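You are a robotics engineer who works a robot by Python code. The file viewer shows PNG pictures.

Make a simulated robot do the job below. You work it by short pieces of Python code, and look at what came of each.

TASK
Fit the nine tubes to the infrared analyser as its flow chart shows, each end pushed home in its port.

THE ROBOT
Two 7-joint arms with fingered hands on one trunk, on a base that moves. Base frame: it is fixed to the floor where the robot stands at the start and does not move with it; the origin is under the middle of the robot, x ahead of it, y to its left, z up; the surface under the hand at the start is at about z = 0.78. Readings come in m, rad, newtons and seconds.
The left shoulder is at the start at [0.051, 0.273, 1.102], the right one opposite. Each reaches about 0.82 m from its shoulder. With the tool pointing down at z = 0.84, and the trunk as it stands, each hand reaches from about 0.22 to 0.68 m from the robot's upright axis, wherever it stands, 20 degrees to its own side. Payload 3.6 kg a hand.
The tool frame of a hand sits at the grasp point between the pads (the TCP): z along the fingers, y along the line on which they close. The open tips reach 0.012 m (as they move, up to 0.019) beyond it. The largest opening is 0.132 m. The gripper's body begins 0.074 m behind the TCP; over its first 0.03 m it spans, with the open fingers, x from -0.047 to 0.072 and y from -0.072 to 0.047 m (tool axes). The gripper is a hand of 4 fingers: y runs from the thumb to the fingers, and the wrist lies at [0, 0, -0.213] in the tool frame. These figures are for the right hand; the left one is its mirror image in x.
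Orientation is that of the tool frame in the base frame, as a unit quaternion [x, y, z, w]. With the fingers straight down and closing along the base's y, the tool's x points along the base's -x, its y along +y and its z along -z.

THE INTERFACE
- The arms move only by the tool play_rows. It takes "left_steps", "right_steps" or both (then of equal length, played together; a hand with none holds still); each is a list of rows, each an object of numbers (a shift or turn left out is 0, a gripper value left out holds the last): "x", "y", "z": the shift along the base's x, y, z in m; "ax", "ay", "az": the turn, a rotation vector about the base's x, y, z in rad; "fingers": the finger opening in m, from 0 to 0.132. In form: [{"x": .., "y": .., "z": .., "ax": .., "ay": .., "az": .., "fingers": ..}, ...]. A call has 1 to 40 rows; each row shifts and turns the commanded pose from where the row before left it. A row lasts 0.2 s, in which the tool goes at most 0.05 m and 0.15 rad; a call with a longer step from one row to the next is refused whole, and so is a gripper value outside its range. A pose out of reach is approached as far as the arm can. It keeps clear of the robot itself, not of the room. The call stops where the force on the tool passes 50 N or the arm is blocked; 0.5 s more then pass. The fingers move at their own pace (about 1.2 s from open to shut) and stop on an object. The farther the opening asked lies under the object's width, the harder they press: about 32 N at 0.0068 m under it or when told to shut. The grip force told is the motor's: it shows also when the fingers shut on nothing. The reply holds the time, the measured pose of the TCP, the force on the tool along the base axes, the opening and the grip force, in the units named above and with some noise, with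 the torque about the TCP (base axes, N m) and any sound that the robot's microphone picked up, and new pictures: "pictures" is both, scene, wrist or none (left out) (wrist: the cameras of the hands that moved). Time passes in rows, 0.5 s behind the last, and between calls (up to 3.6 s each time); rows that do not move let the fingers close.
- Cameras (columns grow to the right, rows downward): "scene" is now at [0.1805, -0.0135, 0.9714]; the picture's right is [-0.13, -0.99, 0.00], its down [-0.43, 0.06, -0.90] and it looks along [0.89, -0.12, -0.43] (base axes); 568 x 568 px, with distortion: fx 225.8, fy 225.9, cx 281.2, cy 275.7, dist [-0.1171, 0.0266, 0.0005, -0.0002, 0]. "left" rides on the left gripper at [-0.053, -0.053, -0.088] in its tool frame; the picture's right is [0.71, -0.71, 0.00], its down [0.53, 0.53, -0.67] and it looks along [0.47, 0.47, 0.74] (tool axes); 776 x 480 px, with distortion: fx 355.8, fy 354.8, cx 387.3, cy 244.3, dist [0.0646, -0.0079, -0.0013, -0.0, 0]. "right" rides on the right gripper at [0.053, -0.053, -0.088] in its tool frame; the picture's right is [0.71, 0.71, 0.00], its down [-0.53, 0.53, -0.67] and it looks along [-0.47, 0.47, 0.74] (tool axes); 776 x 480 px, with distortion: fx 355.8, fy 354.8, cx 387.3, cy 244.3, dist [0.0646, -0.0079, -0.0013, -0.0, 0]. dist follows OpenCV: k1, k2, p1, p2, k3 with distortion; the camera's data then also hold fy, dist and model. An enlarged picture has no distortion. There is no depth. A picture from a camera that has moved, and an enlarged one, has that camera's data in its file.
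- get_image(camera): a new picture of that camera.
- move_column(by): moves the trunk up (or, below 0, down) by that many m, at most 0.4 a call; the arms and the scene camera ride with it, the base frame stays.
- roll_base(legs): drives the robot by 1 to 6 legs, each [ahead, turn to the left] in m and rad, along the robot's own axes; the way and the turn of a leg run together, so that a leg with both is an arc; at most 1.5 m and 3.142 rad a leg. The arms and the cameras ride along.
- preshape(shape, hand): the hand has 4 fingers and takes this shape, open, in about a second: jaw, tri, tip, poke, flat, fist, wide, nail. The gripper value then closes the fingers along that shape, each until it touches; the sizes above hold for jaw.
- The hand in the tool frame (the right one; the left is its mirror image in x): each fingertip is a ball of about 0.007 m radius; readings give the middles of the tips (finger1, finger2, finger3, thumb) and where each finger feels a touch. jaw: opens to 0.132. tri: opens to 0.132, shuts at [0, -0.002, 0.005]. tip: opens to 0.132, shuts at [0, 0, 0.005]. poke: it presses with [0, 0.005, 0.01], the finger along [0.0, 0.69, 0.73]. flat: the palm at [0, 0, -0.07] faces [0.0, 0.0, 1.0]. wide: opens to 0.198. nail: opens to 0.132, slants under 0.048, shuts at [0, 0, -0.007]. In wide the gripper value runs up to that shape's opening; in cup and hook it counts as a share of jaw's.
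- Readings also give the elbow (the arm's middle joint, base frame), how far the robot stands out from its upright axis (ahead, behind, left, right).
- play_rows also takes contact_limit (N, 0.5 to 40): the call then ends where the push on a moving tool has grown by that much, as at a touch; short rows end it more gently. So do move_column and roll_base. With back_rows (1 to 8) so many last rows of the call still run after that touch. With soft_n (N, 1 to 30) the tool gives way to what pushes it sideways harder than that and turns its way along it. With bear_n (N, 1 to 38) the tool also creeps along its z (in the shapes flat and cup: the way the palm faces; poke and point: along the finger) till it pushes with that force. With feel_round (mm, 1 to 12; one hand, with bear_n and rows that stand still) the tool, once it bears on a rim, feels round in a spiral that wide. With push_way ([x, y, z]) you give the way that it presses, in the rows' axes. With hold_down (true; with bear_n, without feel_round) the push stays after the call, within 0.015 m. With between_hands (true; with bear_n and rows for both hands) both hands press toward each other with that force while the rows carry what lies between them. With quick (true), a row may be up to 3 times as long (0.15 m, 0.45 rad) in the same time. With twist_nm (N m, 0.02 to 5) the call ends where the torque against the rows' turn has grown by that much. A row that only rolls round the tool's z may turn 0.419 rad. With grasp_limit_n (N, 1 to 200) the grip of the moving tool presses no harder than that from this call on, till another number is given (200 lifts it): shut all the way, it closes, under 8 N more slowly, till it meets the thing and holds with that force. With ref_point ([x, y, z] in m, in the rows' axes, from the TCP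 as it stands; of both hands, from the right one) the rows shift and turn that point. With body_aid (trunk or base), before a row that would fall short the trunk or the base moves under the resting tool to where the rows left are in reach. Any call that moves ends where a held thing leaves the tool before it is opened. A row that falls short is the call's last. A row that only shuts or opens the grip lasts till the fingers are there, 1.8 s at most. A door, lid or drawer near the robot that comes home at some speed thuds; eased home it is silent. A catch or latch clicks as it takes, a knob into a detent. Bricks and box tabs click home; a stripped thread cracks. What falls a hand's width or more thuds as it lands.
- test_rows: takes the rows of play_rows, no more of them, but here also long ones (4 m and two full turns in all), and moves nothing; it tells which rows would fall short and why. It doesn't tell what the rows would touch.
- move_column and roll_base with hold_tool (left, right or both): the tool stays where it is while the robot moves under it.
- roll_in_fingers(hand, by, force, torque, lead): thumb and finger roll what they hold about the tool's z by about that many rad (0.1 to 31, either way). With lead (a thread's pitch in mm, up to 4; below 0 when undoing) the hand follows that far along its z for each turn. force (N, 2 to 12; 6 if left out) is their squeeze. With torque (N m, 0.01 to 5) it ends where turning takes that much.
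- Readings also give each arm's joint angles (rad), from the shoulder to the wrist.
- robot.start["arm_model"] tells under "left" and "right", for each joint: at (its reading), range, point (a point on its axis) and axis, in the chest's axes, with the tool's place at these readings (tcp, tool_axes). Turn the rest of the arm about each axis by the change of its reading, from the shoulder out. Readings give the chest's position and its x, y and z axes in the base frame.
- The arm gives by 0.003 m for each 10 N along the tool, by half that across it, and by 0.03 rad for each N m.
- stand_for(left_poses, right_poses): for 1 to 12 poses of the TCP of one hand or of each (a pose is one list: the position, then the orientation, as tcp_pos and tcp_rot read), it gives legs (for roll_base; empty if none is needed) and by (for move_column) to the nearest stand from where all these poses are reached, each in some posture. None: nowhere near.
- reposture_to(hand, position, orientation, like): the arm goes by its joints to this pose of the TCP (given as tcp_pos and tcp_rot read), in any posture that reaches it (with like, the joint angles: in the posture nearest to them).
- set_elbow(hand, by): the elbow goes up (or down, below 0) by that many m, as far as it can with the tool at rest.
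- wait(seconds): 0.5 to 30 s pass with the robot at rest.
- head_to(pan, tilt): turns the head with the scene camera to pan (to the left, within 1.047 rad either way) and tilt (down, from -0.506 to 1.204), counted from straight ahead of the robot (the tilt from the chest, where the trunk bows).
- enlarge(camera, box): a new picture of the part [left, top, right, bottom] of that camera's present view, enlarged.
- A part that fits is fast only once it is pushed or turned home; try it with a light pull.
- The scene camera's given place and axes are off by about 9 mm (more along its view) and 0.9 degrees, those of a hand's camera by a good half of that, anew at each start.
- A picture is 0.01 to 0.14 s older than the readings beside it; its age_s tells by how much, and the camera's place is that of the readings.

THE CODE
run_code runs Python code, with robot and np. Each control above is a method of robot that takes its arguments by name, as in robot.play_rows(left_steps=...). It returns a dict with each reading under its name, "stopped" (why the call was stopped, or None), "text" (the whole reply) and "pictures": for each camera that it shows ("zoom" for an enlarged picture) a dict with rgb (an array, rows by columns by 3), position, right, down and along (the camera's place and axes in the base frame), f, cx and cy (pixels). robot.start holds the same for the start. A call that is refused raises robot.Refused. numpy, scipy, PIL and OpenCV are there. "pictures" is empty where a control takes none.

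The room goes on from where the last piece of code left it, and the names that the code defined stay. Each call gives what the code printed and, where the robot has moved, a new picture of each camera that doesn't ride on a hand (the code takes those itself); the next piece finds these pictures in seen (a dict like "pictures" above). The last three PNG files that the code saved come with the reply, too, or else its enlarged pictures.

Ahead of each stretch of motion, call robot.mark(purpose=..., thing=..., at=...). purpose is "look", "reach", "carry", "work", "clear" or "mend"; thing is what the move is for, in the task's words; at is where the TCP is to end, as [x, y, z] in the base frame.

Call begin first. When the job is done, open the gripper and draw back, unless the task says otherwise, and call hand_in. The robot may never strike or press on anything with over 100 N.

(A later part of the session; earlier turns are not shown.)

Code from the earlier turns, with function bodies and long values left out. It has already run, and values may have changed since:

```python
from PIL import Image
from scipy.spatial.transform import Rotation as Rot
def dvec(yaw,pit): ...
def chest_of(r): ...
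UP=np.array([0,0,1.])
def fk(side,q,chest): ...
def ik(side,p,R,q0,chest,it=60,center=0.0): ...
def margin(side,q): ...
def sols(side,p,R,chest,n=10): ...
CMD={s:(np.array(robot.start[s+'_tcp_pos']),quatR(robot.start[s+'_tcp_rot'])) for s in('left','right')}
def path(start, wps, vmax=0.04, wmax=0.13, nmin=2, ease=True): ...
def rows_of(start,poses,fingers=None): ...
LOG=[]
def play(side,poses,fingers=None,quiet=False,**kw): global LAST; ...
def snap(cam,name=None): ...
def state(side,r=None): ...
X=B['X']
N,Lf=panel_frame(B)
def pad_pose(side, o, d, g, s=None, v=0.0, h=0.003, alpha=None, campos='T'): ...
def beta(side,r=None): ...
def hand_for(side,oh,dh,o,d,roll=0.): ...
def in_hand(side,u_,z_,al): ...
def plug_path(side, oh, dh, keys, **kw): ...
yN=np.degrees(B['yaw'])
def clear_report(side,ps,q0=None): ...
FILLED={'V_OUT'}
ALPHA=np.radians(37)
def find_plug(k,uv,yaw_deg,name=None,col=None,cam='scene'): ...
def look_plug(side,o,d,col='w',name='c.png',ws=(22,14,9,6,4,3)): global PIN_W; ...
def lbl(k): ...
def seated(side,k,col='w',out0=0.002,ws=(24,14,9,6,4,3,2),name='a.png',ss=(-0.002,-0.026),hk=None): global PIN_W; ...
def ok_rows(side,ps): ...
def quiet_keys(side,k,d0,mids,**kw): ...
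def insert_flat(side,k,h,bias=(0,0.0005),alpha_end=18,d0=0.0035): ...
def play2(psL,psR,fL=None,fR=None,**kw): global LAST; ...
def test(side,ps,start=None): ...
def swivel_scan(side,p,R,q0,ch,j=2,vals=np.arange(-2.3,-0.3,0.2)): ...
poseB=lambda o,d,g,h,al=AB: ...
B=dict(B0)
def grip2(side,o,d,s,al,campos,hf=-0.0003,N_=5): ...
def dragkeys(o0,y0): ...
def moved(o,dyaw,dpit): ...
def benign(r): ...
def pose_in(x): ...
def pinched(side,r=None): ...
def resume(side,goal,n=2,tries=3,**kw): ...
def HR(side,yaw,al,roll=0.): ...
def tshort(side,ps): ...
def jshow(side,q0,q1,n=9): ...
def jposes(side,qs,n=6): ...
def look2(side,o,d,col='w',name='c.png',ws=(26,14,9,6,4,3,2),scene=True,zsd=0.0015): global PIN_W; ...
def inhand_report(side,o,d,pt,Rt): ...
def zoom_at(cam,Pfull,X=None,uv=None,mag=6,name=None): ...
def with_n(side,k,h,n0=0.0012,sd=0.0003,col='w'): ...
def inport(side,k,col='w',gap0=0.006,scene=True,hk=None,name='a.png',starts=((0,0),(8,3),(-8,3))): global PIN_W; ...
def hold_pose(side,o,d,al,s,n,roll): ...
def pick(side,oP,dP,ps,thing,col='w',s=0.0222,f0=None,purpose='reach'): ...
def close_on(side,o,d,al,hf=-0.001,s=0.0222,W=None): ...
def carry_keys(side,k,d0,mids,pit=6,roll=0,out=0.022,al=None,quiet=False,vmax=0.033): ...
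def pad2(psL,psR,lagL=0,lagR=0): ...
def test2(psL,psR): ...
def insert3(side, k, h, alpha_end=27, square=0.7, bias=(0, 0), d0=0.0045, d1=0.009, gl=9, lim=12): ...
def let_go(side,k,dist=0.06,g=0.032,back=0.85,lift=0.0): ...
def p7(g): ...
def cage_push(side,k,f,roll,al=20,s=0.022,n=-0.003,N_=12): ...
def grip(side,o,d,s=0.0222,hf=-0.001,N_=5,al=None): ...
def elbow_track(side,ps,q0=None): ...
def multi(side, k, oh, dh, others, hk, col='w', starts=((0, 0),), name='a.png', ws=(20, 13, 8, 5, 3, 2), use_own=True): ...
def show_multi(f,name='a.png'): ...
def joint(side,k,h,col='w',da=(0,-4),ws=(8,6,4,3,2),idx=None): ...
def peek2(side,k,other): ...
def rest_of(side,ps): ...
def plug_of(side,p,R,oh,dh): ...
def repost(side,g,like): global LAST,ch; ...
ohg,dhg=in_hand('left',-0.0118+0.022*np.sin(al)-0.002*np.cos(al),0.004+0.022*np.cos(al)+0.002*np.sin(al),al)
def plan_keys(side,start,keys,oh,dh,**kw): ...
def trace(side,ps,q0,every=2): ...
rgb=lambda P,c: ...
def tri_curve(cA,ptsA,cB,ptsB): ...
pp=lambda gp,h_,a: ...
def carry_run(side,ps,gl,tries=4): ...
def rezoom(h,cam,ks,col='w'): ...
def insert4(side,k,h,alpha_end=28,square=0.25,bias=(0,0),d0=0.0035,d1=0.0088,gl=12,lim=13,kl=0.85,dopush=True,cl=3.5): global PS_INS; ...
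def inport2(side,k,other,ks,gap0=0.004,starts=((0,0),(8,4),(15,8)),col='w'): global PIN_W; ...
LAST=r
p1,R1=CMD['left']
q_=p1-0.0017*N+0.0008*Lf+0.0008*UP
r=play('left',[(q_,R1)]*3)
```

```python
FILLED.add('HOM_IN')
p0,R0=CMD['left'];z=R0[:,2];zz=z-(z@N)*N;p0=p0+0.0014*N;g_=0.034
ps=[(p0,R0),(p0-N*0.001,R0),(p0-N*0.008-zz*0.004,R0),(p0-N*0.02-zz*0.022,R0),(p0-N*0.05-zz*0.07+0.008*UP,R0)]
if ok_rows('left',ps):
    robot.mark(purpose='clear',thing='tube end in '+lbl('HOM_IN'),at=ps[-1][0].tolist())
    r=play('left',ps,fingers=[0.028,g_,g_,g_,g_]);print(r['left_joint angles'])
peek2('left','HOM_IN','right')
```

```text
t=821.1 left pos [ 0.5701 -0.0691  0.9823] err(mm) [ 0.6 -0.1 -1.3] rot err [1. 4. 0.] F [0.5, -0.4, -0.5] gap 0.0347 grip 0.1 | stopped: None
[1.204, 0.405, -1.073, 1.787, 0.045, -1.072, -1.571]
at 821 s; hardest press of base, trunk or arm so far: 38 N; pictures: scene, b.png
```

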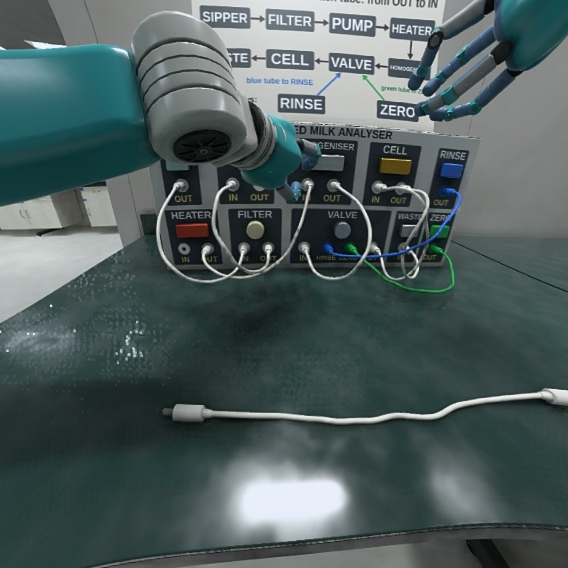

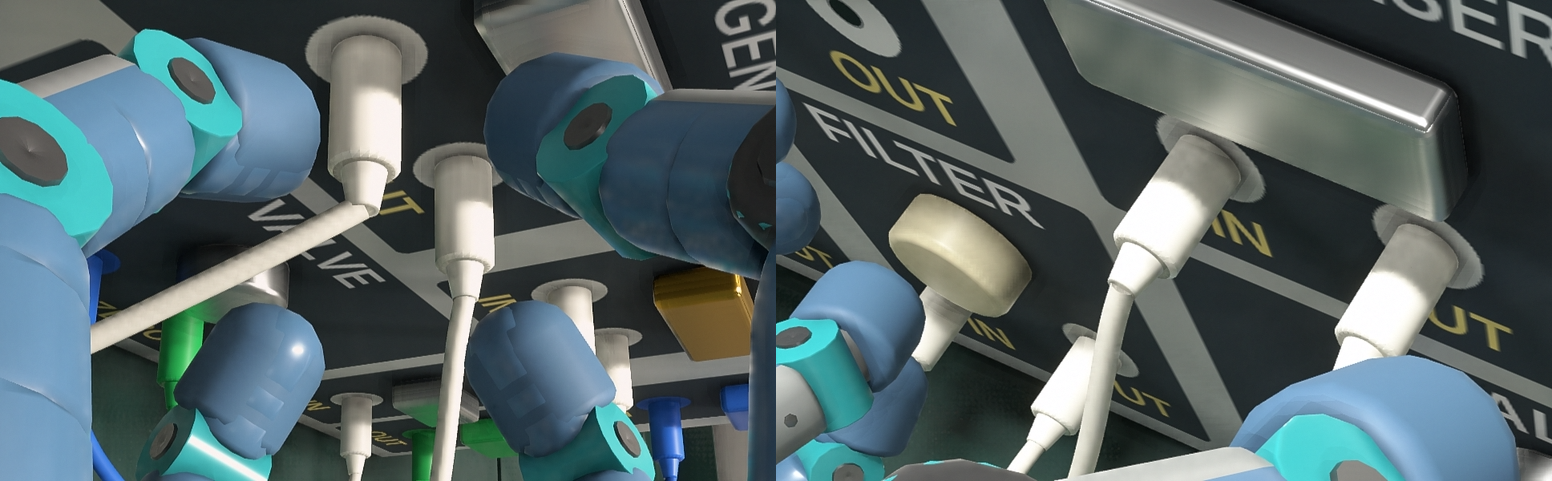

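```python
f=seated('left','HOM_IN',hk=['PUMP_OUT'],name='b.png')
ch=chest_of(LAST)
oP,dP=find_plug('T1L',(187,411),84,name='a.png',col='w');yP=np.degrees(np.arctan2(dP[1],dP[0]));print(oP,yP)
hov=pad_pose('left',oP,dP,0.034,h=0.02);st=pad_pose('left',oP,dP,0.017,h=0)
S_=sols('left',*st,ch,n=60)
for q in S_: 
    pts=fk('left',q,ch)[2];print(q.round(2),'%.2f'%margin('left',q),'el',pts[3].round(3),'wr',pts[5].round(3))
print(LAST['left_joint angles'])
```

```text
HOM_IN gap to panel mm -0.75 yaw,pitch [-0.2 -0.1] off [0.5 2.2] n [136, 114] [0.15, 0.19] [1.0, 1.0]
T1L o [0.3234 0.0705 0.7863] yaw,pitch [83.8 -0.1] [0.16] [1.0] moved(mm) [-1.9 -2.7  0. ]
[0.3234 0.0705 0.7864] 83.81858089169565
[ 1.91 -0.16 -2.01  1.38  1.96 -1.72 -0.75] 0.24 el [0.309 0.097 1.122] wr [ 0.303 -0.118  0.927]
[ 1.93 -0.17 -2.03  1.38 -1.16  1.7   2.38] 0.23 el [0.306 0.093 1.125] wr [ 0.303 -0.118  0.927]
[1.204, 0.405, -1.073, 1.787, 0.045, -1.072, -1.571]
at 821 s; hardest press of base, trunk or arm so far: 38 N; pictures: b.png, a.png
```

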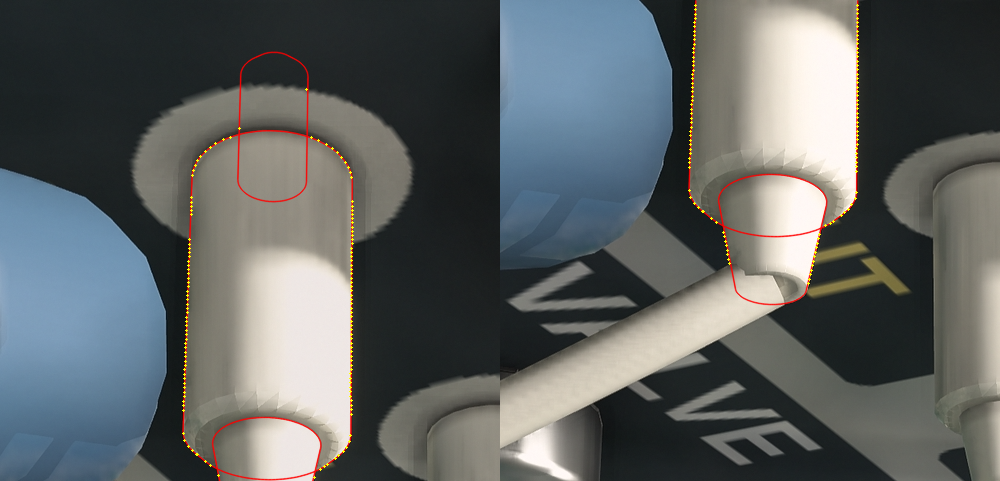

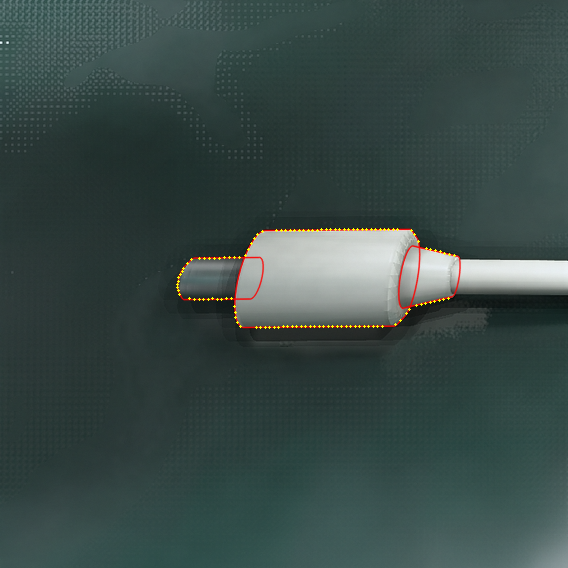

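```python
ql=np.array(LAST['left_joint angles']);qh,ok=ik('left',*hov,S_[0],ch);print(qh.round(2),ok)
jshow('left',ql,qh,n=9)
psL=path(CMD['left'],[(np.array([0.49,-0.035,0.995]),HR('left',14,30,-38)),(np.array([0.39,0.01,0.94]),HR('left',48,35,-12)),(hov[0]+[0.003,-0.005,0.035],HR('left',80,37)),hov])
print(len(psL));QL=trace('left',psL,ql,every=3);print(robot.test_rows(left_steps=rows_of(CMD['left'],psL))['text'][:600])
mids=[((0.35,0.105,0.822),70,3,-5),((0.41,0.16,0.835),45,4,-20),((0.48,0.185,0.836),20,3,-38),((0.545,0.172,0.832),3,2,-50),((0.585,0.148,0.829),-3,1,-54)]
dT=dvec(B['yaw'],0);oT=X['HEAT_IN']-0.024*N-0.012*dT
keys=[(oP,yP,0,0),(oP+[0,0,0.018],yP,1.5,0)]+[(np.array(m[0]),m[1],m[2],m[3]) for m in mids]+[(oT,yN,0,-55)]
ps=plan_keys('left',st,keys,ohg,dhg,vmax=0.033,wmax=0.13);print(len(ps))
qs,_=ik('left',*st,qh,ch)
Q=trace('left',ps,qs)
```

```text
[ 1.96 -0.11 -1.97  1.44  1.98 -1.74 -0.74] True
0.00 tcp [ 0.568 -0.07   0.984] palm [ 0.492 -0.026  1.005] cam [0.53 0.04 1.04] wrist [0.388 0.033 1.033] elbow [0.342 0.315 0.987]
0.12 tcp [ 0.532 -0.103  0.932] palm [ 0.464 -0.06   0.972] cam [0.511 0.005 1.   ] wrist [ 0.372 -0.002  1.028] elbow [0.351 0.286 1.006]
0.25 tcp [ 0.492 -0.116  0.881] palm [ 0.434 -0.081  0.94 ] cam [ 0.484 -0.016  0.963] wrist [ 0.354 -0.032  1.021] elbow [0.356 0.257 1.027]
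0.38 tcp [ 0.451 -0.11   0.838] palm [ 0.403 -0.088  0.911] cam [ 0.452 -0.023  0.933] wrist [ 0.338 -0.057  1.01 ] elbow [0.357 0.229 1.048]
0.50 tcp [ 0.415 -0.087  0.807] palm [ 0.376 -0.083  0.888] cam [ 0.421 -0.017  0.915] wrist [ 0.323 -0.077  0.998] elbow [0.355 0.202 1.069]
0.62 tcp [ 0.385 -0.053  0.789] palm [ 0.354 -0.07   0.872] cam [ 0.392 -0.004  0.908] wrist [ 0.311 -0.092  0.985] elbow [0.349 0.175 1.089]
0.75 tcp [ 0.36  -0.014  0.787] palm [ 0.336 -0.051  0.866] cam [0.365 0.011 0.914] wrist [ 0.304 -0.103  0.972] elbow [0.339 0.15  1.108]
0.88 tcp [0.34  0.024 0.8  ] palm [ 0.324 -0.032  0.868] cam [0.341 0.023 0.929] wrist [ 0.301 -0.11   0.961] elbow [0.327 0.126 1.126]
1.00 tcp [0.322 0.055 0.824] palm [ 0.314 -0.016  0.878] cam [0.319 0.027 0.95 ] wrist [ 0.303 -0.114  0.952] elbow [0.312 0.104 1.142]
17
0 tcp [ 0.56  -0.065  0.987] q [ 1.23  0.4  -1.08  1.82  0.07 -1.17 -1.59] 1 m 0.69 el [0.34 0.31 0.99] wr [0.38 0.03 1.04]
3 tcp [ 0.502 -0.04   0.995] q [ 1.36  0.32 -1.14  1.96  0.17 -1.74 -1.7 ] 1 m 0.27 el [0.36 0.27 1.02] wr [ 0.31 -0.01  1.08]
6 tcp [ 0.447 -0.016  0.982] q [ 1.78  0.26 -1.43  1.92  0.77 -1.99 -1.26] 1 m 0.02 el [0.36 0.22 1.14] wr [ 0.27 -0.05  1.09]
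9 tcp [0.396 0.007 0.944] q [ 1.97  0.11 -1.6   1.77  1.29 -2.01 -1.02] 1 m 0.00 el [0.33 0.16 1.18] wr [ 0.25 -0.1   1.06]
12 tcp [0.347 0.034 0.903] q [ 1.94  0.02 -1.67  1.63  1.64 -2.01 -0.8 ] 1 m 0.00 el [0.33 0.13 1.16] wr [ 0.27 -0.12  1.03]
15 tcp [0.322 0.054 0.835] q [ 1.78 -0.03 -1.76  1.47  1.77 -1.97 -0.68] 1 m 0.03 el [0.33 0.14 1.1 ] wr [ 0.3  -0.12  0.96]
16 tcp [0.322 0.055 0.824] q [ 1.75 -0.04 -1.78  1.45  1.76 -1.96 -0.67] 1 m 0.04 el [0.33 0.14 1.09] wr [ 0.3  -0.11  0.95]
left hand would fall short: row 11, 12, 13, 14, 15, 16, 17 (row 11: the arm would meet the robot's body; short by 0.022 m and 0.122 rad; the last pose is in reach with the trunk moved by -0.2 m; with body_aid the robot looks for a place from which the rows are in reach)
left fingertips at the last pose, as now bent (base frame): [[0.306, 0.07, 0.833], [0.303, 0.051, 0.806], [0.337, 0.047, 0.806], [0.339, 0.068, 0.833]]
18
0 tcp [0.321 0.052 0.815] q [ 1.94 -0.15 -1.99  1.4   1.98 -1.75 -0.75] 1 m 0.25 el [0.31 0.1  1.13] wr [ 0.3  -0.12  0.94]
2 tcp [0.341 0.085 0.834] q [ 2.05 -0.06 -2.02  1.67  1.82 -1.66 -0.72] 1 m 0.34 el [0.31 0.11 1.17] wr [ 0.27 -0.08  0.95]
4 tcp [0.364 0.118 0.842] q [ 2.13  0.01 -2.09  1.94  1.59 -1.55 -0.61] 1 m 0.41 el [0.31 0.12 1.2 ] wr [ 0.25 -0.02  0.96]
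6 tcp [0.389 0.147 0.847] q [ 2.18  0.07 -2.22  2.16  1.26 -1.46 -0.43] 1 m 0.34 el [0.31 0.14 1.22] wr [0.24 0.05 0.96]
8 tcp [0.417 0.168 0.847] q [ 2.18  0.12 -2.41  2.31  0.85 -1.44 -0.23] 1 m 0.16 el [0.32 0.15 1.23] wr [0.24 0.11 0.95]
10 tcp [0.448 0.184 0.846] q [ 2.06  0.32 -2.56  2.36  0.33 -1.51 -0.21] 1 m 0.00 el [0.34 0.23 1.21] wr [0.26 0.18 0.94]
12 tcp [0.486 0.187 0.844] q [ 1.91  0.66 -2.56  2.27 -0.18 -1.36 -0.38] 1 m 0.00 el [0.35 0.34 1.19] wr [0.3  0.24 0.93]
14 tcp [0.539 0.176 0.839] q [ 1.85  0.78 -2.55  2.02 -0.58 -1.04 -0.2 ] 1 m 0.02 el [0.34 0.38 1.18] wr [0.36 0.27 0.91]
16 tcp [0.588 0.153 0.837] q [ 1.8   0.74 -2.48  1.79 -0.71 -0.85 -0.02] 1 m 0.09 el [0.34 0.37 1.17] wr [0.42 0.27 0.91]
17 tcp [0.597 0.151 0.837] q [ 1.8   0.73 -2.47  1.75 -0.72 -0.82  0.  ] 1 m 0.10 el [0.34 0.37 1.17] wr [0.43 0.27 0.91]
at 821 s; hardest press of base, trunk or arm so far: 38 N; pictures: scene
```

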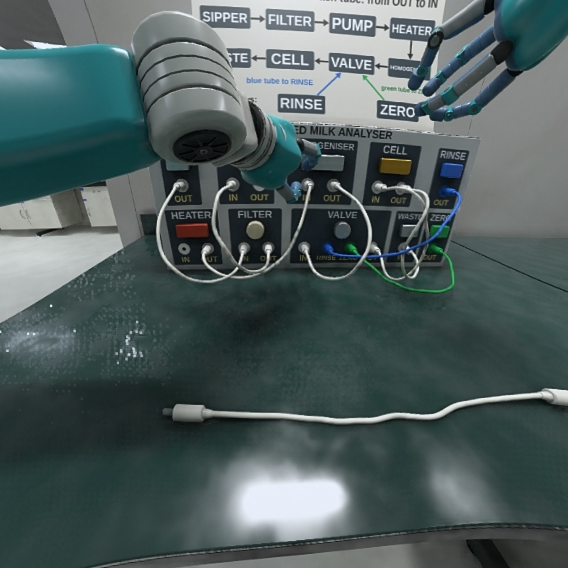

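```python
pq=lambda g:[float(v) for v in g[0]]+[float(v) for v in Rot.from_matrix(g[1]).as_quat()]
gH=hand_for('left',ohg,dhg,X['HEAT_IN'],N,np.radians(-55));gP=hand_for('left',ohg,dhg,X['PUMP_OUT'],N,np.radians(-30))
print(robot.stand_for(left_poses=[pq(hov),pq(st),pq(gH),pq(gP)])['text'][:500])
for dx in (0.04,0.07,0.10,0.13):
    sh=np.array([dx,0,0])
    for g in (hov,st):
        t=robot.test_rows(left_steps=rows_of(CMD['left'],[(g[0]+sh,g[1])]))['text'].split('\n')[0];print(dx,t[:260])
    for q in sols('left',st[0]+sh,st[1],ch,n=20): print('   ',q.round(2),'%.2f'%margin('left',q),fk('left',q,ch)[2][3].round(3))
print({k:v for k,v in LAST.items() if 'stand' in k or 'chest' in k or 'base' in k})
```

```text
legs: [[0.0, -1.571], [0.075, 0.0], [0.0, 1.571]]
by: 0.0
0.04 left hand would fall short: row 1 (row 1: the arm would meet the robot's body; short by 0.008 m and 0.052 rad; the last pose is in reach with the trunk moved by -0.2 m; with body_aid the robot looks for a place from which the rows are in reach)
0.04 left hand would fall short: row 1 (row 1: the arm would meet the robot's body; short by 0.017 m and 0.105 rad; the last pose is in reach with the trunk moved by -0.25 m; with body_aid the robot looks for a place from which the rows are in reach)
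    [ 1.89 -0.15 -2.05  1.25  1.93 -1.73 -0.88] 0.25 [0.312 0.1   1.115]
    [ 1.9  -0.16 -2.06  1.25 -1.19  1.72  2.25] 0.24 [0.31  0.097 1.118]
0.07 left hand would fall short: row 1 (row 1: the arm would meet the robot's body; short by 0.008 m and 0.052 rad; the last pose is in reach with the trunk moved by -0.2 m; with body_aid the robot looks for a place from which the rows are in reach)
0.07 left hand would fall short: row 1 (row 1: the arm would meet the robot's body; short by 0.015 m and 0.087 rad; the last pose is in reach with the trunk moved by -0.25 m; with body_aid the robot looks for a place from which the rows are in reach)
    [ 1.86 -0.16 -2.07  1.13  1.9  -1.75 -0.99] 0.24 [0.313 0.102 1.106]
    [ 1.87 -0.17 -2.09  1.13 -1.23  1.74  2.15] 0.23 [0.311 0.099 1.108]
0.1 left hand would fall short: row 1 (row 1: the arm would meet the robot's body; short by 0.01 m and 0.07 rad; the last pose is in reach with the trunk moved by -0.2 m; with body_aid the robot looks for a place from which the rows are in reach)
0.1 left hand would fall short: row 1 (row 1: the arm would meet the robot's body; short by 0.017 m and 0.105 rad; the last pose is in reach with the trunk moved by -0.25 m; with body_aid the robot looks for a place from which the rows are in reach)
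    [ 1.83 -0.18 -2.11  0.98 -1.27  1.76  2.04] 0.22 [0.311 0.1   1.095]
    [ 1.64 -0.11 -1.8   0.99  1.5  -1.98 -1.08] 0.03 [0.325 0.13  1.055]
0.13 left hand would fall short: row 1 (row 1: the arm would meet the robot's body; short by 0.014 m and 0.105 rad; the last pose is in reach with the trunk moved by -0.25 m; with body_aid the robot looks for a place from which the rows are in reach)
0.13 left hand would fall short: row 1 (row 1: the arm would meet the robot's body; short by 0.02 m and 0.14 rad; the last pose is in reach with the trunk moved by -0.25 m; with body_aid the robot looks for a place from which the rows are in reach)
    [ 1.77 -0.21 -2.12  0.79 -1.33  1.79  1.9 ] 0.19 [0.308 0.097 1.075]
    [ 1.78 -0.22 -2.14  0.79  1.85 -1.78 -1.24] 0.18 [0.307 0.095 1.077]
{'stands out': [0.594, 0.26, 0.371, 0.601], 'chest position': [0.012, -0.0004, 1.0842], 'chest axes': [[0.9984, 0.0, -0.0574], [0.0, 1.0, 0.0003], [0.0574, -0.0003, 0.9984]], 'hardest press of base, trunk or arm so far': '38 N'}
at 821 s; hardest press of base, trunk or arm so far: 38 N; pictures: scene
```

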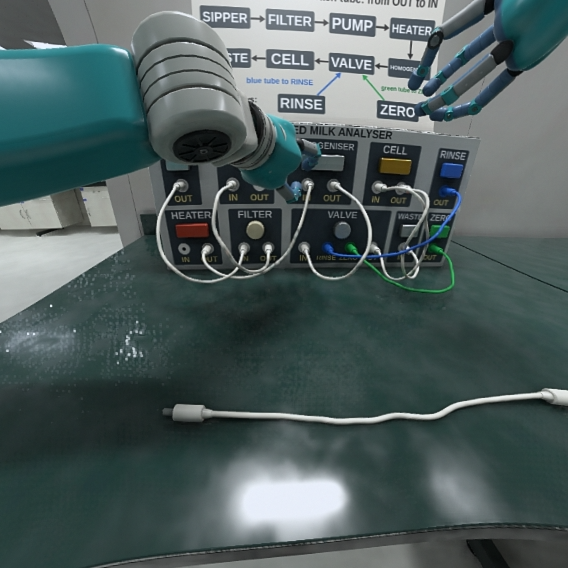

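```python
for a_ in (37,41,44,47):
    for dy in (0,5,9):
        d_=dvec(np.radians(yP-dy),0);o_=oP-0.0222*dP+0.0222*d_;out=[]
        for g in (pad_pose('left',o_,d_,0.034,h=0.02,alpha=np.radians(a_)),pad_pose('left',o_,d_,0.017,h=-0.001,alpha=np.radians(a_))):
            t=robot.test_rows(left_steps=rows_of(CMD['left'],[g]))['text'].split('\n')[0];out.append(t[t.find('row 1:')+6:][:150] if 'short' in t else t)
        print(a_,dy,'|',out[0],'|',out[1])
```

```text
37 0 |  the arm would meet the robot's body; short by 0.022 m and 0.122 rad; the last pose is in reach with the trunk moved by -0.2 m; with body_aid the robo |  the arm would meet the robot's body; short by 0.032 m and 0.157 rad; the last pose is in reach with the trunk moved by -0.25 m; with body_aid the rob
37 5 |  the arm would meet the robot's body; short by 0.021 m and 0.105 rad; the last pose is in reach with the trunk moved by -0.2 m; with body_aid the robo |  the arm would meet the robot's body; short by 0.033 m and 0.175 rad; the last pose is in reach with the trunk moved by -0.25 m; with body_aid the rob
37 9 |  the arm would meet the robot's body; short by 0.019 m and 0.105 rad; the last pose is in reach with the trunk moved by -0.2 m; with body_aid the robo |  the arm would meet the robot's body; short by 0.028 m and 0.14 rad; the last pose is in reach with the trunk moved by -0.25 m; with body_aid the robo
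41 0 | every row is in reach | every row is in reach
41 5 | every row is in reach | every row is in reach
41 9 | every row is in reach | every row is in reach
44 0 | every row is in reach | every row is in reach
44 5 | every row is in reach | every row is in reach
44 9 | every row is in reach | every row is in reach
47 0 | every row is in reach | every row is in reach
47 5 | every row is in reach | every row is in reach
47 9 | every row is in reach | every row is in reach
at 821 s; hardest press of base, trunk or arm so far: 38 N; pictures: scene
```

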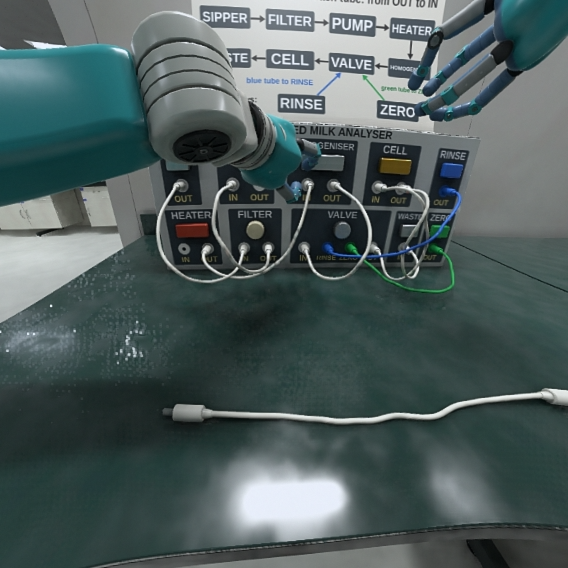

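```python
al=np.radians(42)
hov=pad_pose('left',oP,dP,0.034,h=0.02,alpha=al);st=pad_pose('left',oP,dP,0.017,h=0,alpha=al)
psL=path(CMD['left'],[(np.array([0.495,-0.06,0.965]),HR('left',12,39,-40)),(np.array([0.425,-0.02,0.915]),HR('left',42,47,-15)),(np.array([0.352,0.033,0.865]),HR('left',72,46,-3)),hov])
print(len(psL));QL=trace('left',psL,ql,every=3);print(tshort('left',psL))
oh,dh=in_hand('left',-0.0118+0.022*np.sin(al)-0.002*np.cos(al),0.004+0.022*np.cos(al)+0.002*np.sin(al),al)
mids=[((0.355,0.105,0.824),70,0,-5),((0.42,0.16,0.838),45,0,-20),((0.49,0.185,0.838),20,2,-38),((0.55,0.172,0.833),4,3,-50),((0.587,0.148,0.829),0,3,-54)]
dT=dvec(B['yaw']+np.radians(3),np.radians(2));oT=X['HEAT_IN']-0.024*N-0.012*dT
keys=[(oP,yP,0,0),(oP+[0,0,0.018],yP,0,0)]+[(np.array(m[0]),m[1],m[2],m[3]) for m in mids]+[(oT,yN+3,2,-55)]
ps=plan_keys('left',st,keys,oh,dh,vmax=0.033,wmax=0.13);print(len(ps))
qs,_=ik('left',*st,QL[-1,:7],ch);Q=trace('left',ps,qs,every=3)
print(tshort('left',psL+[st]+ps))
```

```text
16
0 tcp [ 0.557 -0.069  0.982] q [ 1.23  0.4  -1.09  1.82  0.08 -1.16 -1.6 ] 1 m 0.69 el [0.34 0.31 0.99] wr [0.38 0.03 1.04]
3 tcp [ 0.492 -0.059  0.964] q [ 1.35  0.3  -1.15  1.92  0.29 -1.66 -1.71] 1 m 0.35 el [0.35 0.27 1.02] wr [ 0.31 -0.01  1.07]
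6 tcp [ 0.45  -0.038  0.935] q [ 1.49  0.17 -1.22  1.81  0.59 -2.   -1.53] 1 m 0.01 el [0.36 0.22 1.05] wr [ 0.29 -0.06  1.07]
9 tcp [ 0.407 -0.008  0.903] q [ 1.73  0.12 -1.45  1.68  1.15 -2.   -1.14] 1 m 0.00 el [0.35 0.18 1.11] wr [ 0.29 -0.1   1.06]
12 tcp [0.356 0.03  0.869] q [ 1.76  0.07 -1.57  1.6   1.52 -2.01 -0.83] 1 m 0.00 el [0.35 0.17 1.11] wr [ 0.3  -0.11  1.02]
15 tcp [0.322 0.057 0.823] q [ 1.66  0.03 -1.67  1.53  1.65 -2.01 -0.64] 1 m 0.00 el [0.34 0.16 1.08] wr [ 0.3  -0.1   0.97]
15 tcp [0.322 0.057 0.823] q [ 1.66  0.03 -1.67  1.53  1.65 -2.01 -0.64] 1 m 0.00 el [0.34 0.16 1.08] wr [ 0.3  -0.1   0.97]
every row is in reach
18
0 tcp [0.321 0.053 0.814] q [ 1.65  0.01 -1.68  1.5   1.64 -2.   -0.64] 1 m 0.01 el [0.34 0.16 1.07] wr [ 0.3  -0.1   0.96]
3 tcp [0.358 0.102 0.841] q [ 1.74  0.21 -1.74  1.88  1.42 -1.93 -0.71] 1 m 0.08 el [0.36 0.21 1.12] wr [ 0.28 -0.03  0.98]
6 tcp [0.4   0.147 0.851] q [ 1.8   0.44 -1.9   2.22  1.01 -1.78 -0.74] 1 m 0.23 el [0.36 0.27 1.16] wr [0.26 0.06 0.99]
9 tcp [0.442 0.177 0.849] q [ 1.81  0.69 -2.15  2.37  0.41 -1.56 -0.76] 1 m 0.14 el [0.35 0.35 1.17] wr [0.27 0.16 0.97]
12 tcp [0.493 0.187 0.846] q [ 1.76  0.93 -2.31  2.26 -0.2  -1.14 -0.7 ] 1 m 0.25 el [0.32 0.43 1.17] wr [0.31 0.25 0.94]
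15 tcp [0.568 0.16  0.836] q [ 1.6   0.95 -2.16  1.88 -0.67 -0.7  -0.39] 1 m 0.40 el [0.32 0.44 1.13] wr [0.41 0.27 0.91]
17 tcp [0.597 0.149 0.836] q [ 1.58  0.91 -2.11  1.75 -0.7  -0.6  -0.3 ] 1 m 0.45 el [0.32 0.43 1.12] wr [0.44 0.27 0.91]
every row is in reach
at 821 s; hardest press of base, trunk or arm so far: 38 N; pictures: scene
```

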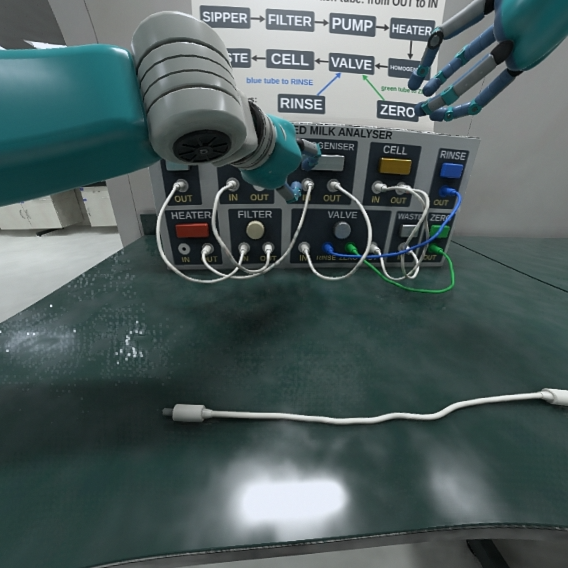

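```python
robot.mark(purpose='reach',thing='white tube end for '+lbl('HEAT_IN'),at=st[0].tolist())
r=play('left',psL);print(r['left_joint angles'],r['left_elbow'],r['hardest press of base, trunk or arm so far'])
if not r['stopped']: oP,dP,f=look_plug('left',oP,dP)
```

```text
t=824.9 left pos [0.3209 0.0562 0.8213] err(mm) [-0.9 -0.3 -1.7] rot err [-0. -3.  0.] F [-0.8, -0.2, -0.3] gap 0.0338 grip 0.0 | stopped: None
[1.787, 0.014, -1.772, 1.536, 1.777, -1.873, -0.644] [0.3387, 0.1478, 1.1085] 38 N
  plug [0.323  0.0725 0.7865] yaw 83.9 136 [0.07] [1.0] vs expected mm [-0.3  2.1  0.1] | hand err [-1.1  0.6 -1.5]
at 825 s; hardest press of base, trunk or arm so far: 38 N; pictures: scene, c.png
```

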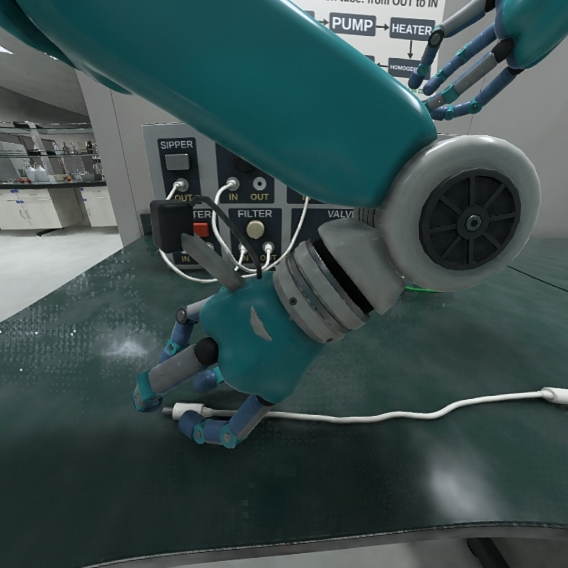

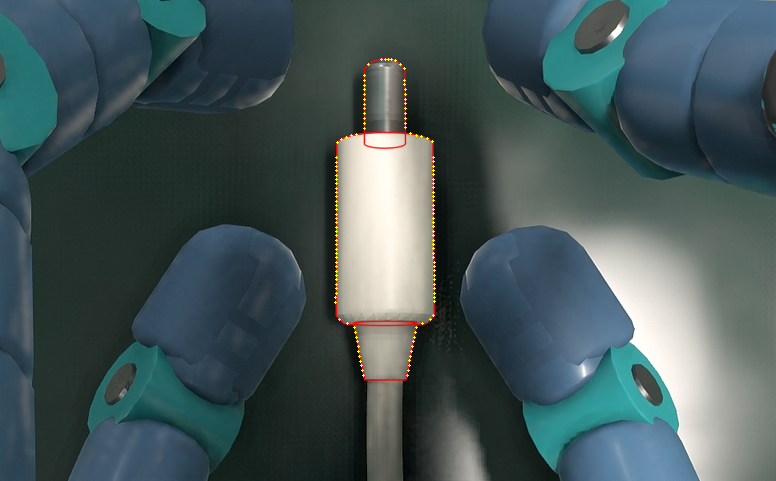

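```python
print(tshort('left',[pad_pose('left',oP,dP,0.034,0.0222,0,0.006,al),pad_pose('left',oP,dP,0.017,0.0222,0,-0.001,al)]))
r=grip('left',oP,dP,s=0.0222,al=al);state('left')
```

```text
every row is in reach
t=827.8 left pos [0.3217 0.053  0.7996] err(mm) [ 0.5 -1.9  2.1] rot err [-2.  1. -4.] F [0.1, -1.0, 3.6] gap 0.0066 grip 5.5 | stopped: None
    left_touch: [-, [0.0034, 0.0143, 0.005], [0.0134, 0.003, 0.0048], -]
[(1, 'tip u,z', np.float64(-11.5), np.float64(4.0), 'touch', np.float64(-12.5), np.float64(5.0)), (2, 'tip u,z', np.float64(-11.2), np.float64(3.3), 'touch', np.float64(-11.6), np.float64(4.8))]
left_ft_force: [0.1, -1.0, 3.6]
left_torque: [-0.02, 0.02, 0.0]
left_finger_gap: 0.0066
left_gripper_force: 5.5
left_fingertips: [[-0.0064, -0.0008, 0.0057], [0.0006, 0.0156, 0.004], [0.0157, 0.0002, 0.0033], [0.0003, -0.0049, 0.005]]
left_touch: [-, [0.0034, 0.0143, 0.005], [0.0134, 0.003, 0.0048], -]
at 828 s; hardest press of base, trunk or arm so far: 38 N; pictures: scene, b.png
```

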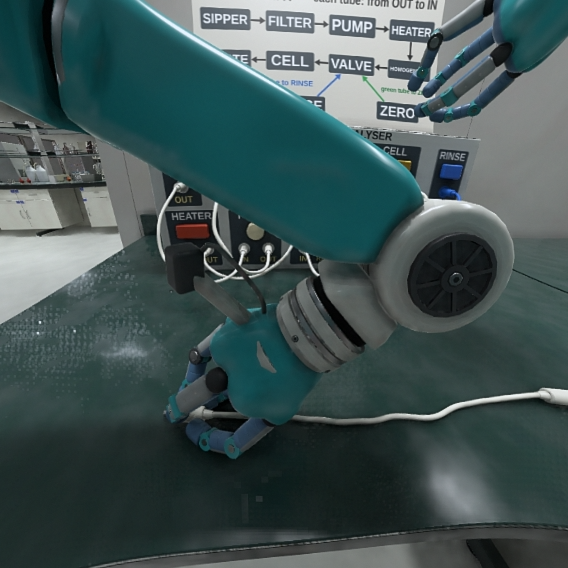

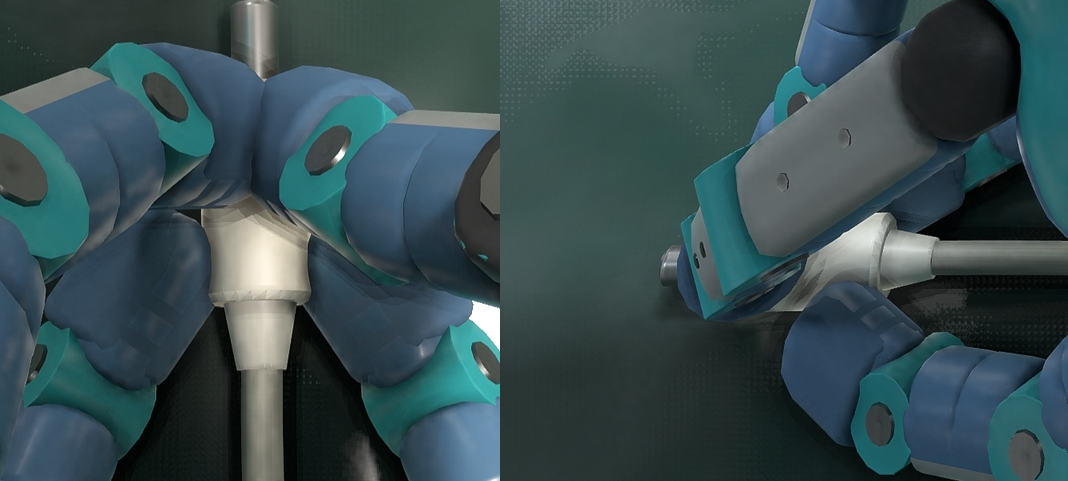

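```python
robot.mark(purpose='mend',thing='white tube end for '+lbl('HEAT_IN'),at=st[0].tolist())
hf=-0.0017
r=close_on('left',oP,dP,al,hf=hf,W=[(0.027,0.022,0.0008+hf),(0.027,0.025,0.0012+hf),(0.0225,0.022,0.0005+hf),(0.018,0.019,0.0002+hf),(0.0,0.017,hf)]);state('left')
```

```text
t=830.1 left pos [0.3219 0.0531 0.7994] err(mm) [ 0.7 -1.8  2.6] rot err [-2.  4. -3.] F [-0.2, 1.0, 2.4] gap 0.0109 grip 5.0 | stopped: None
    left_touch: [-, [0.0039, 0.0138, 0.0035], [0.0143, 0.0037, 0.004], -]
[(1, 'tip u,z', np.float64(-12.2), np.float64(3.8), 'touch', np.float64(-12.5), np.float64(3.5)), (2, 'tip u,z', np.float64(-11.2), np.float64(3.3), 'touch', np.float64(-12.7), np.float64(4.0))]
left_ft_force: [-0.2, 1.0, 2.4]
left_torque: [-0.06, 0.02, 0.0]
left_finger_gap: 0.0109
left_gripper_force: 5.0
left_fingertips: [[-0.0074, -0.0005, 0.0049], [0.0, 0.0172, 0.0038], [0.0157, 0.0002, 0.0033], [-0.0003, -0.006, 0.0036]]
left_touch: [-, [0.0039, 0.0138, 0.0035], [0.0143, 0.0037, 0.004], -]
at 830 s; hardest press of base, trunk or arm so far: 38 N; pictures: scene, b.png
```

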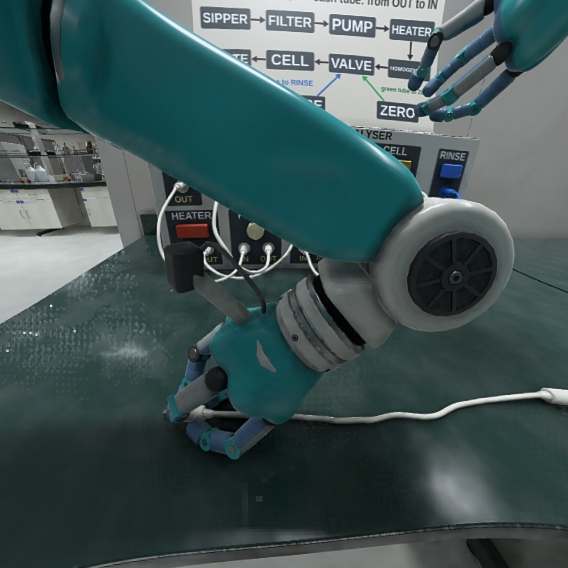

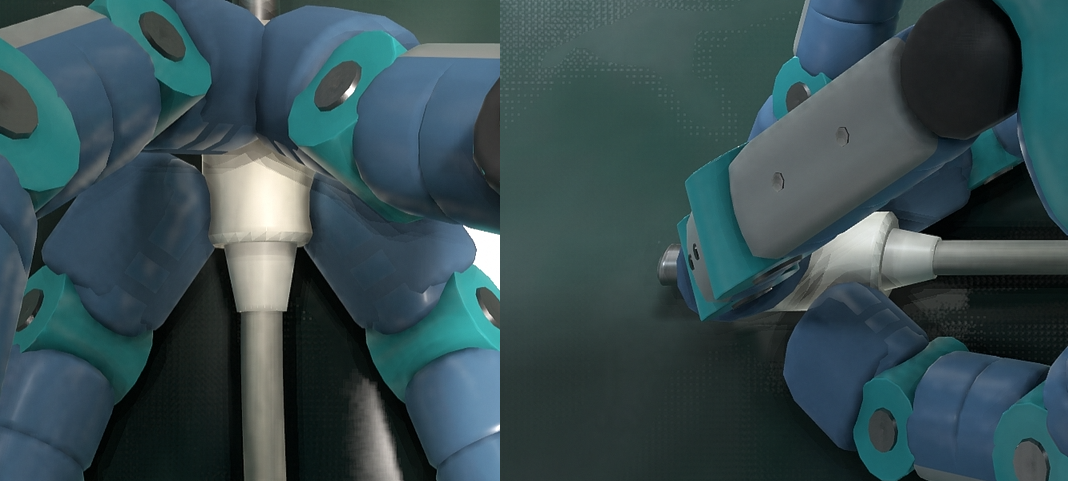

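```python
ch=chest_of(LAST);p0,R0=CMD['left'];o0=p0+R0@oh;print(o0,oP)
keys=[(o0,yP,0,0),(o0+[0,0,0.018],yP,0,0)]+[(np.array(m[0]),m[1],m[2],m[3]) for m in mids]+[(oT,yN+3,2,-55)]
ps=plug_path('left',oh,dh,keys,vmax=0.03,wmax=0.12);clear_report('left',ps)
Q=elbow_track('left',ps);E=np.array([fk('left',q[:7],ch)[2][3] for q in Q])
if ok_rows('left',ps) and E[:,2].min()>0.95:
    robot.mark(purpose='carry',thing='white tube end to '+lbl('HEAT_IN'),at=ps[-1][0].tolist())
    r=carry_run('left',ps,6);print(r['left_joint angles'],r['left_elbow']);beta('left')
    Pr=snap('right');Pl=snap('left');Image.fromarray(np.hstack([rgb(Pl,'left'),rgb(Pr,'right')])).save('c.png')
    if pinched('left') and not r['stopped']:
        h=multi('left','HEAT_IN',oh,dh,{'scene':['HEAT_IN','PUMP_OUT']},['HEAT_IN'],starts=((0,0),(6,0),(-6,0),(0,8),(0,-8)),name='b.png')
```

```text
[0.323  0.0718 0.7834] [0.323  0.0725 0.7865]
n 19 wrist min z 0.912, min to panel 0.221 | palm min z 0.864 | cam min z 0.909, to panel 0.078
every row is in reach
  margins [0.09 0.1  0.13 0.16 0.2  0.24 0.29 0.25 0.19 0.15 0.14 0.16 0.19 0.17 0.18 0.24 0.3  0.33 0.35] elbow z min 1.088
t=831.7 left pos [0.3586 0.102  0.8405] err(mm) [-238.7  -46.9    4.5] rot err [ 723.  493. 1082.] F [-0.1, 0.5, -0.1] gap 0.0108 grip 3.8 | stopped: stopped in row 6 (left hand): the held thing left the tool; the commanded pose is now the measured one
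    left_touch: [-, [0.0035, 0.0142, 0.0046], [0.0129, 0.004, 0.0034], -]
    stopped in row 6 (left hand): the held thing left the tool; the commanded pose is now the measured one
t=834.0 left pos [0.4479 0.1778 0.8482] err(mm) [-149.4   28.9   12.2] rot err [395. 121. 522.] F [0.5, 0.1, 0.4] gap 0.0082 grip 3.5 | stopped: stopped in row 9 (left hand): the held thing left the tool; the commanded pose is now the measured one
    stopped in row 9 (left hand): the held thing left the tool; the commanded pose is now the measured one
[1.937, 0.588, -2.302, 2.356, 0.421, -1.464, -0.585] [0.3495, 0.3131, 1.2041]
no touch
at 835 s; hardest press of base, trunk or arm so far: 38 N; pictures: scene, c.png
```

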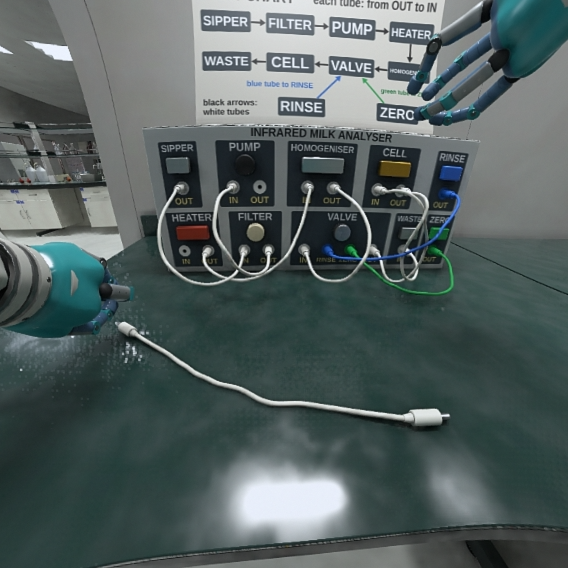

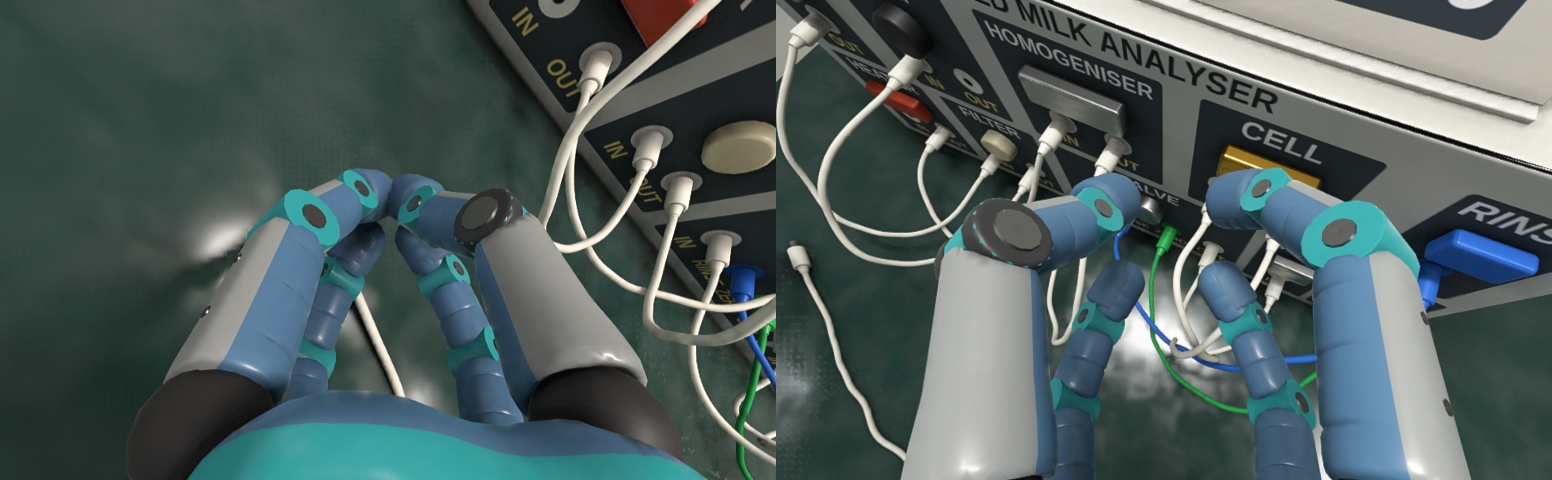

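```python
print(LOG[-1].get('heard'),LOG[-2].get('heard'))
oP,dP=find_plug('T1L',(127,329),55,name='a.png',col='w');yP=np.degrees(np.arctan2(dP[1],dP[0]));print(oP,yP)
oR,dR=find_plug('T1R',(428,417),-95,name='b.png',col='w');print(oR,np.degrees(np.arctan2(dR[1],dR[0])))
ch=chest_of(LAST);al=ALPHA
hov=pad_pose('left',oP,dP,0.034,h=0.02);st=pad_pose('left',oP,dP,0.017,h=0)
psL=path(CMD['left'],[hov],vmax=0.02,wmax=0.12);print(CMD['left'][0],hov[0],len(psL))
QL=trace('left',psL,np.array(LAST['left_joint angles']),every=2);print(tshort('left',psL+[st]))
```

```text
None None
T1L o [0.4607 0.1853 0.7865] yaw,pitch [55.4  0.2] [0.13] [0.93] moved(mm) [-1.6 -1.7  0.3]
[0.4607 0.1853 0.7864] 55.41402052174731
T1R o [ 0.2899 -0.1707  0.7863] yaw,pitch [-97.9  -0.1] [0.14] [1.0] moved(mm) [-0.2  3.8  0. ]
[ 0.2899 -0.1707  0.7864] -97.92823715784797
[0.4479 0.1778 0.8482] [0.4519 0.1725 0.8236] 8
0 tcp [0.448 0.177 0.846] q [ 1.94  0.56 -2.28  2.33  0.51 -1.45 -0.61] 1 m 0.19 el [0.35 0.3  1.2 ] wr [0.28 0.15 0.97]
2 tcp [0.449 0.176 0.839] q [ 1.96  0.47 -2.2   2.19  0.85 -1.44 -0.74] 1 m 0.32 el [0.35 0.27 1.2 ] wr [0.3  0.11 0.97]
4 tcp [0.451 0.174 0.831] q [ 1.96  0.37 -2.15  2.01  1.13 -1.47 -0.89] 1 m 0.41 el [0.35 0.24 1.2 ] wr [0.32 0.07 0.97]
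6 tcp [0.452 0.173 0.825] q [ 1.92  0.29 -2.13  1.83  1.33 -1.53 -1.04] 1 m 0.43 el [0.35 0.22 1.18] wr [0.35 0.04 0.95]
7 tcp [0.452 0.172 0.824] q [ 1.92  0.28 -2.13  1.79  1.37 -1.55 -1.06] 1 m 0.43 el [0.35 0.22 1.17] wr [0.36 0.03 0.95]
every row is in reach
at 835 s; hardest press of base, trunk or arm so far: 38 N; pictures: scene, a.png, b.png
```

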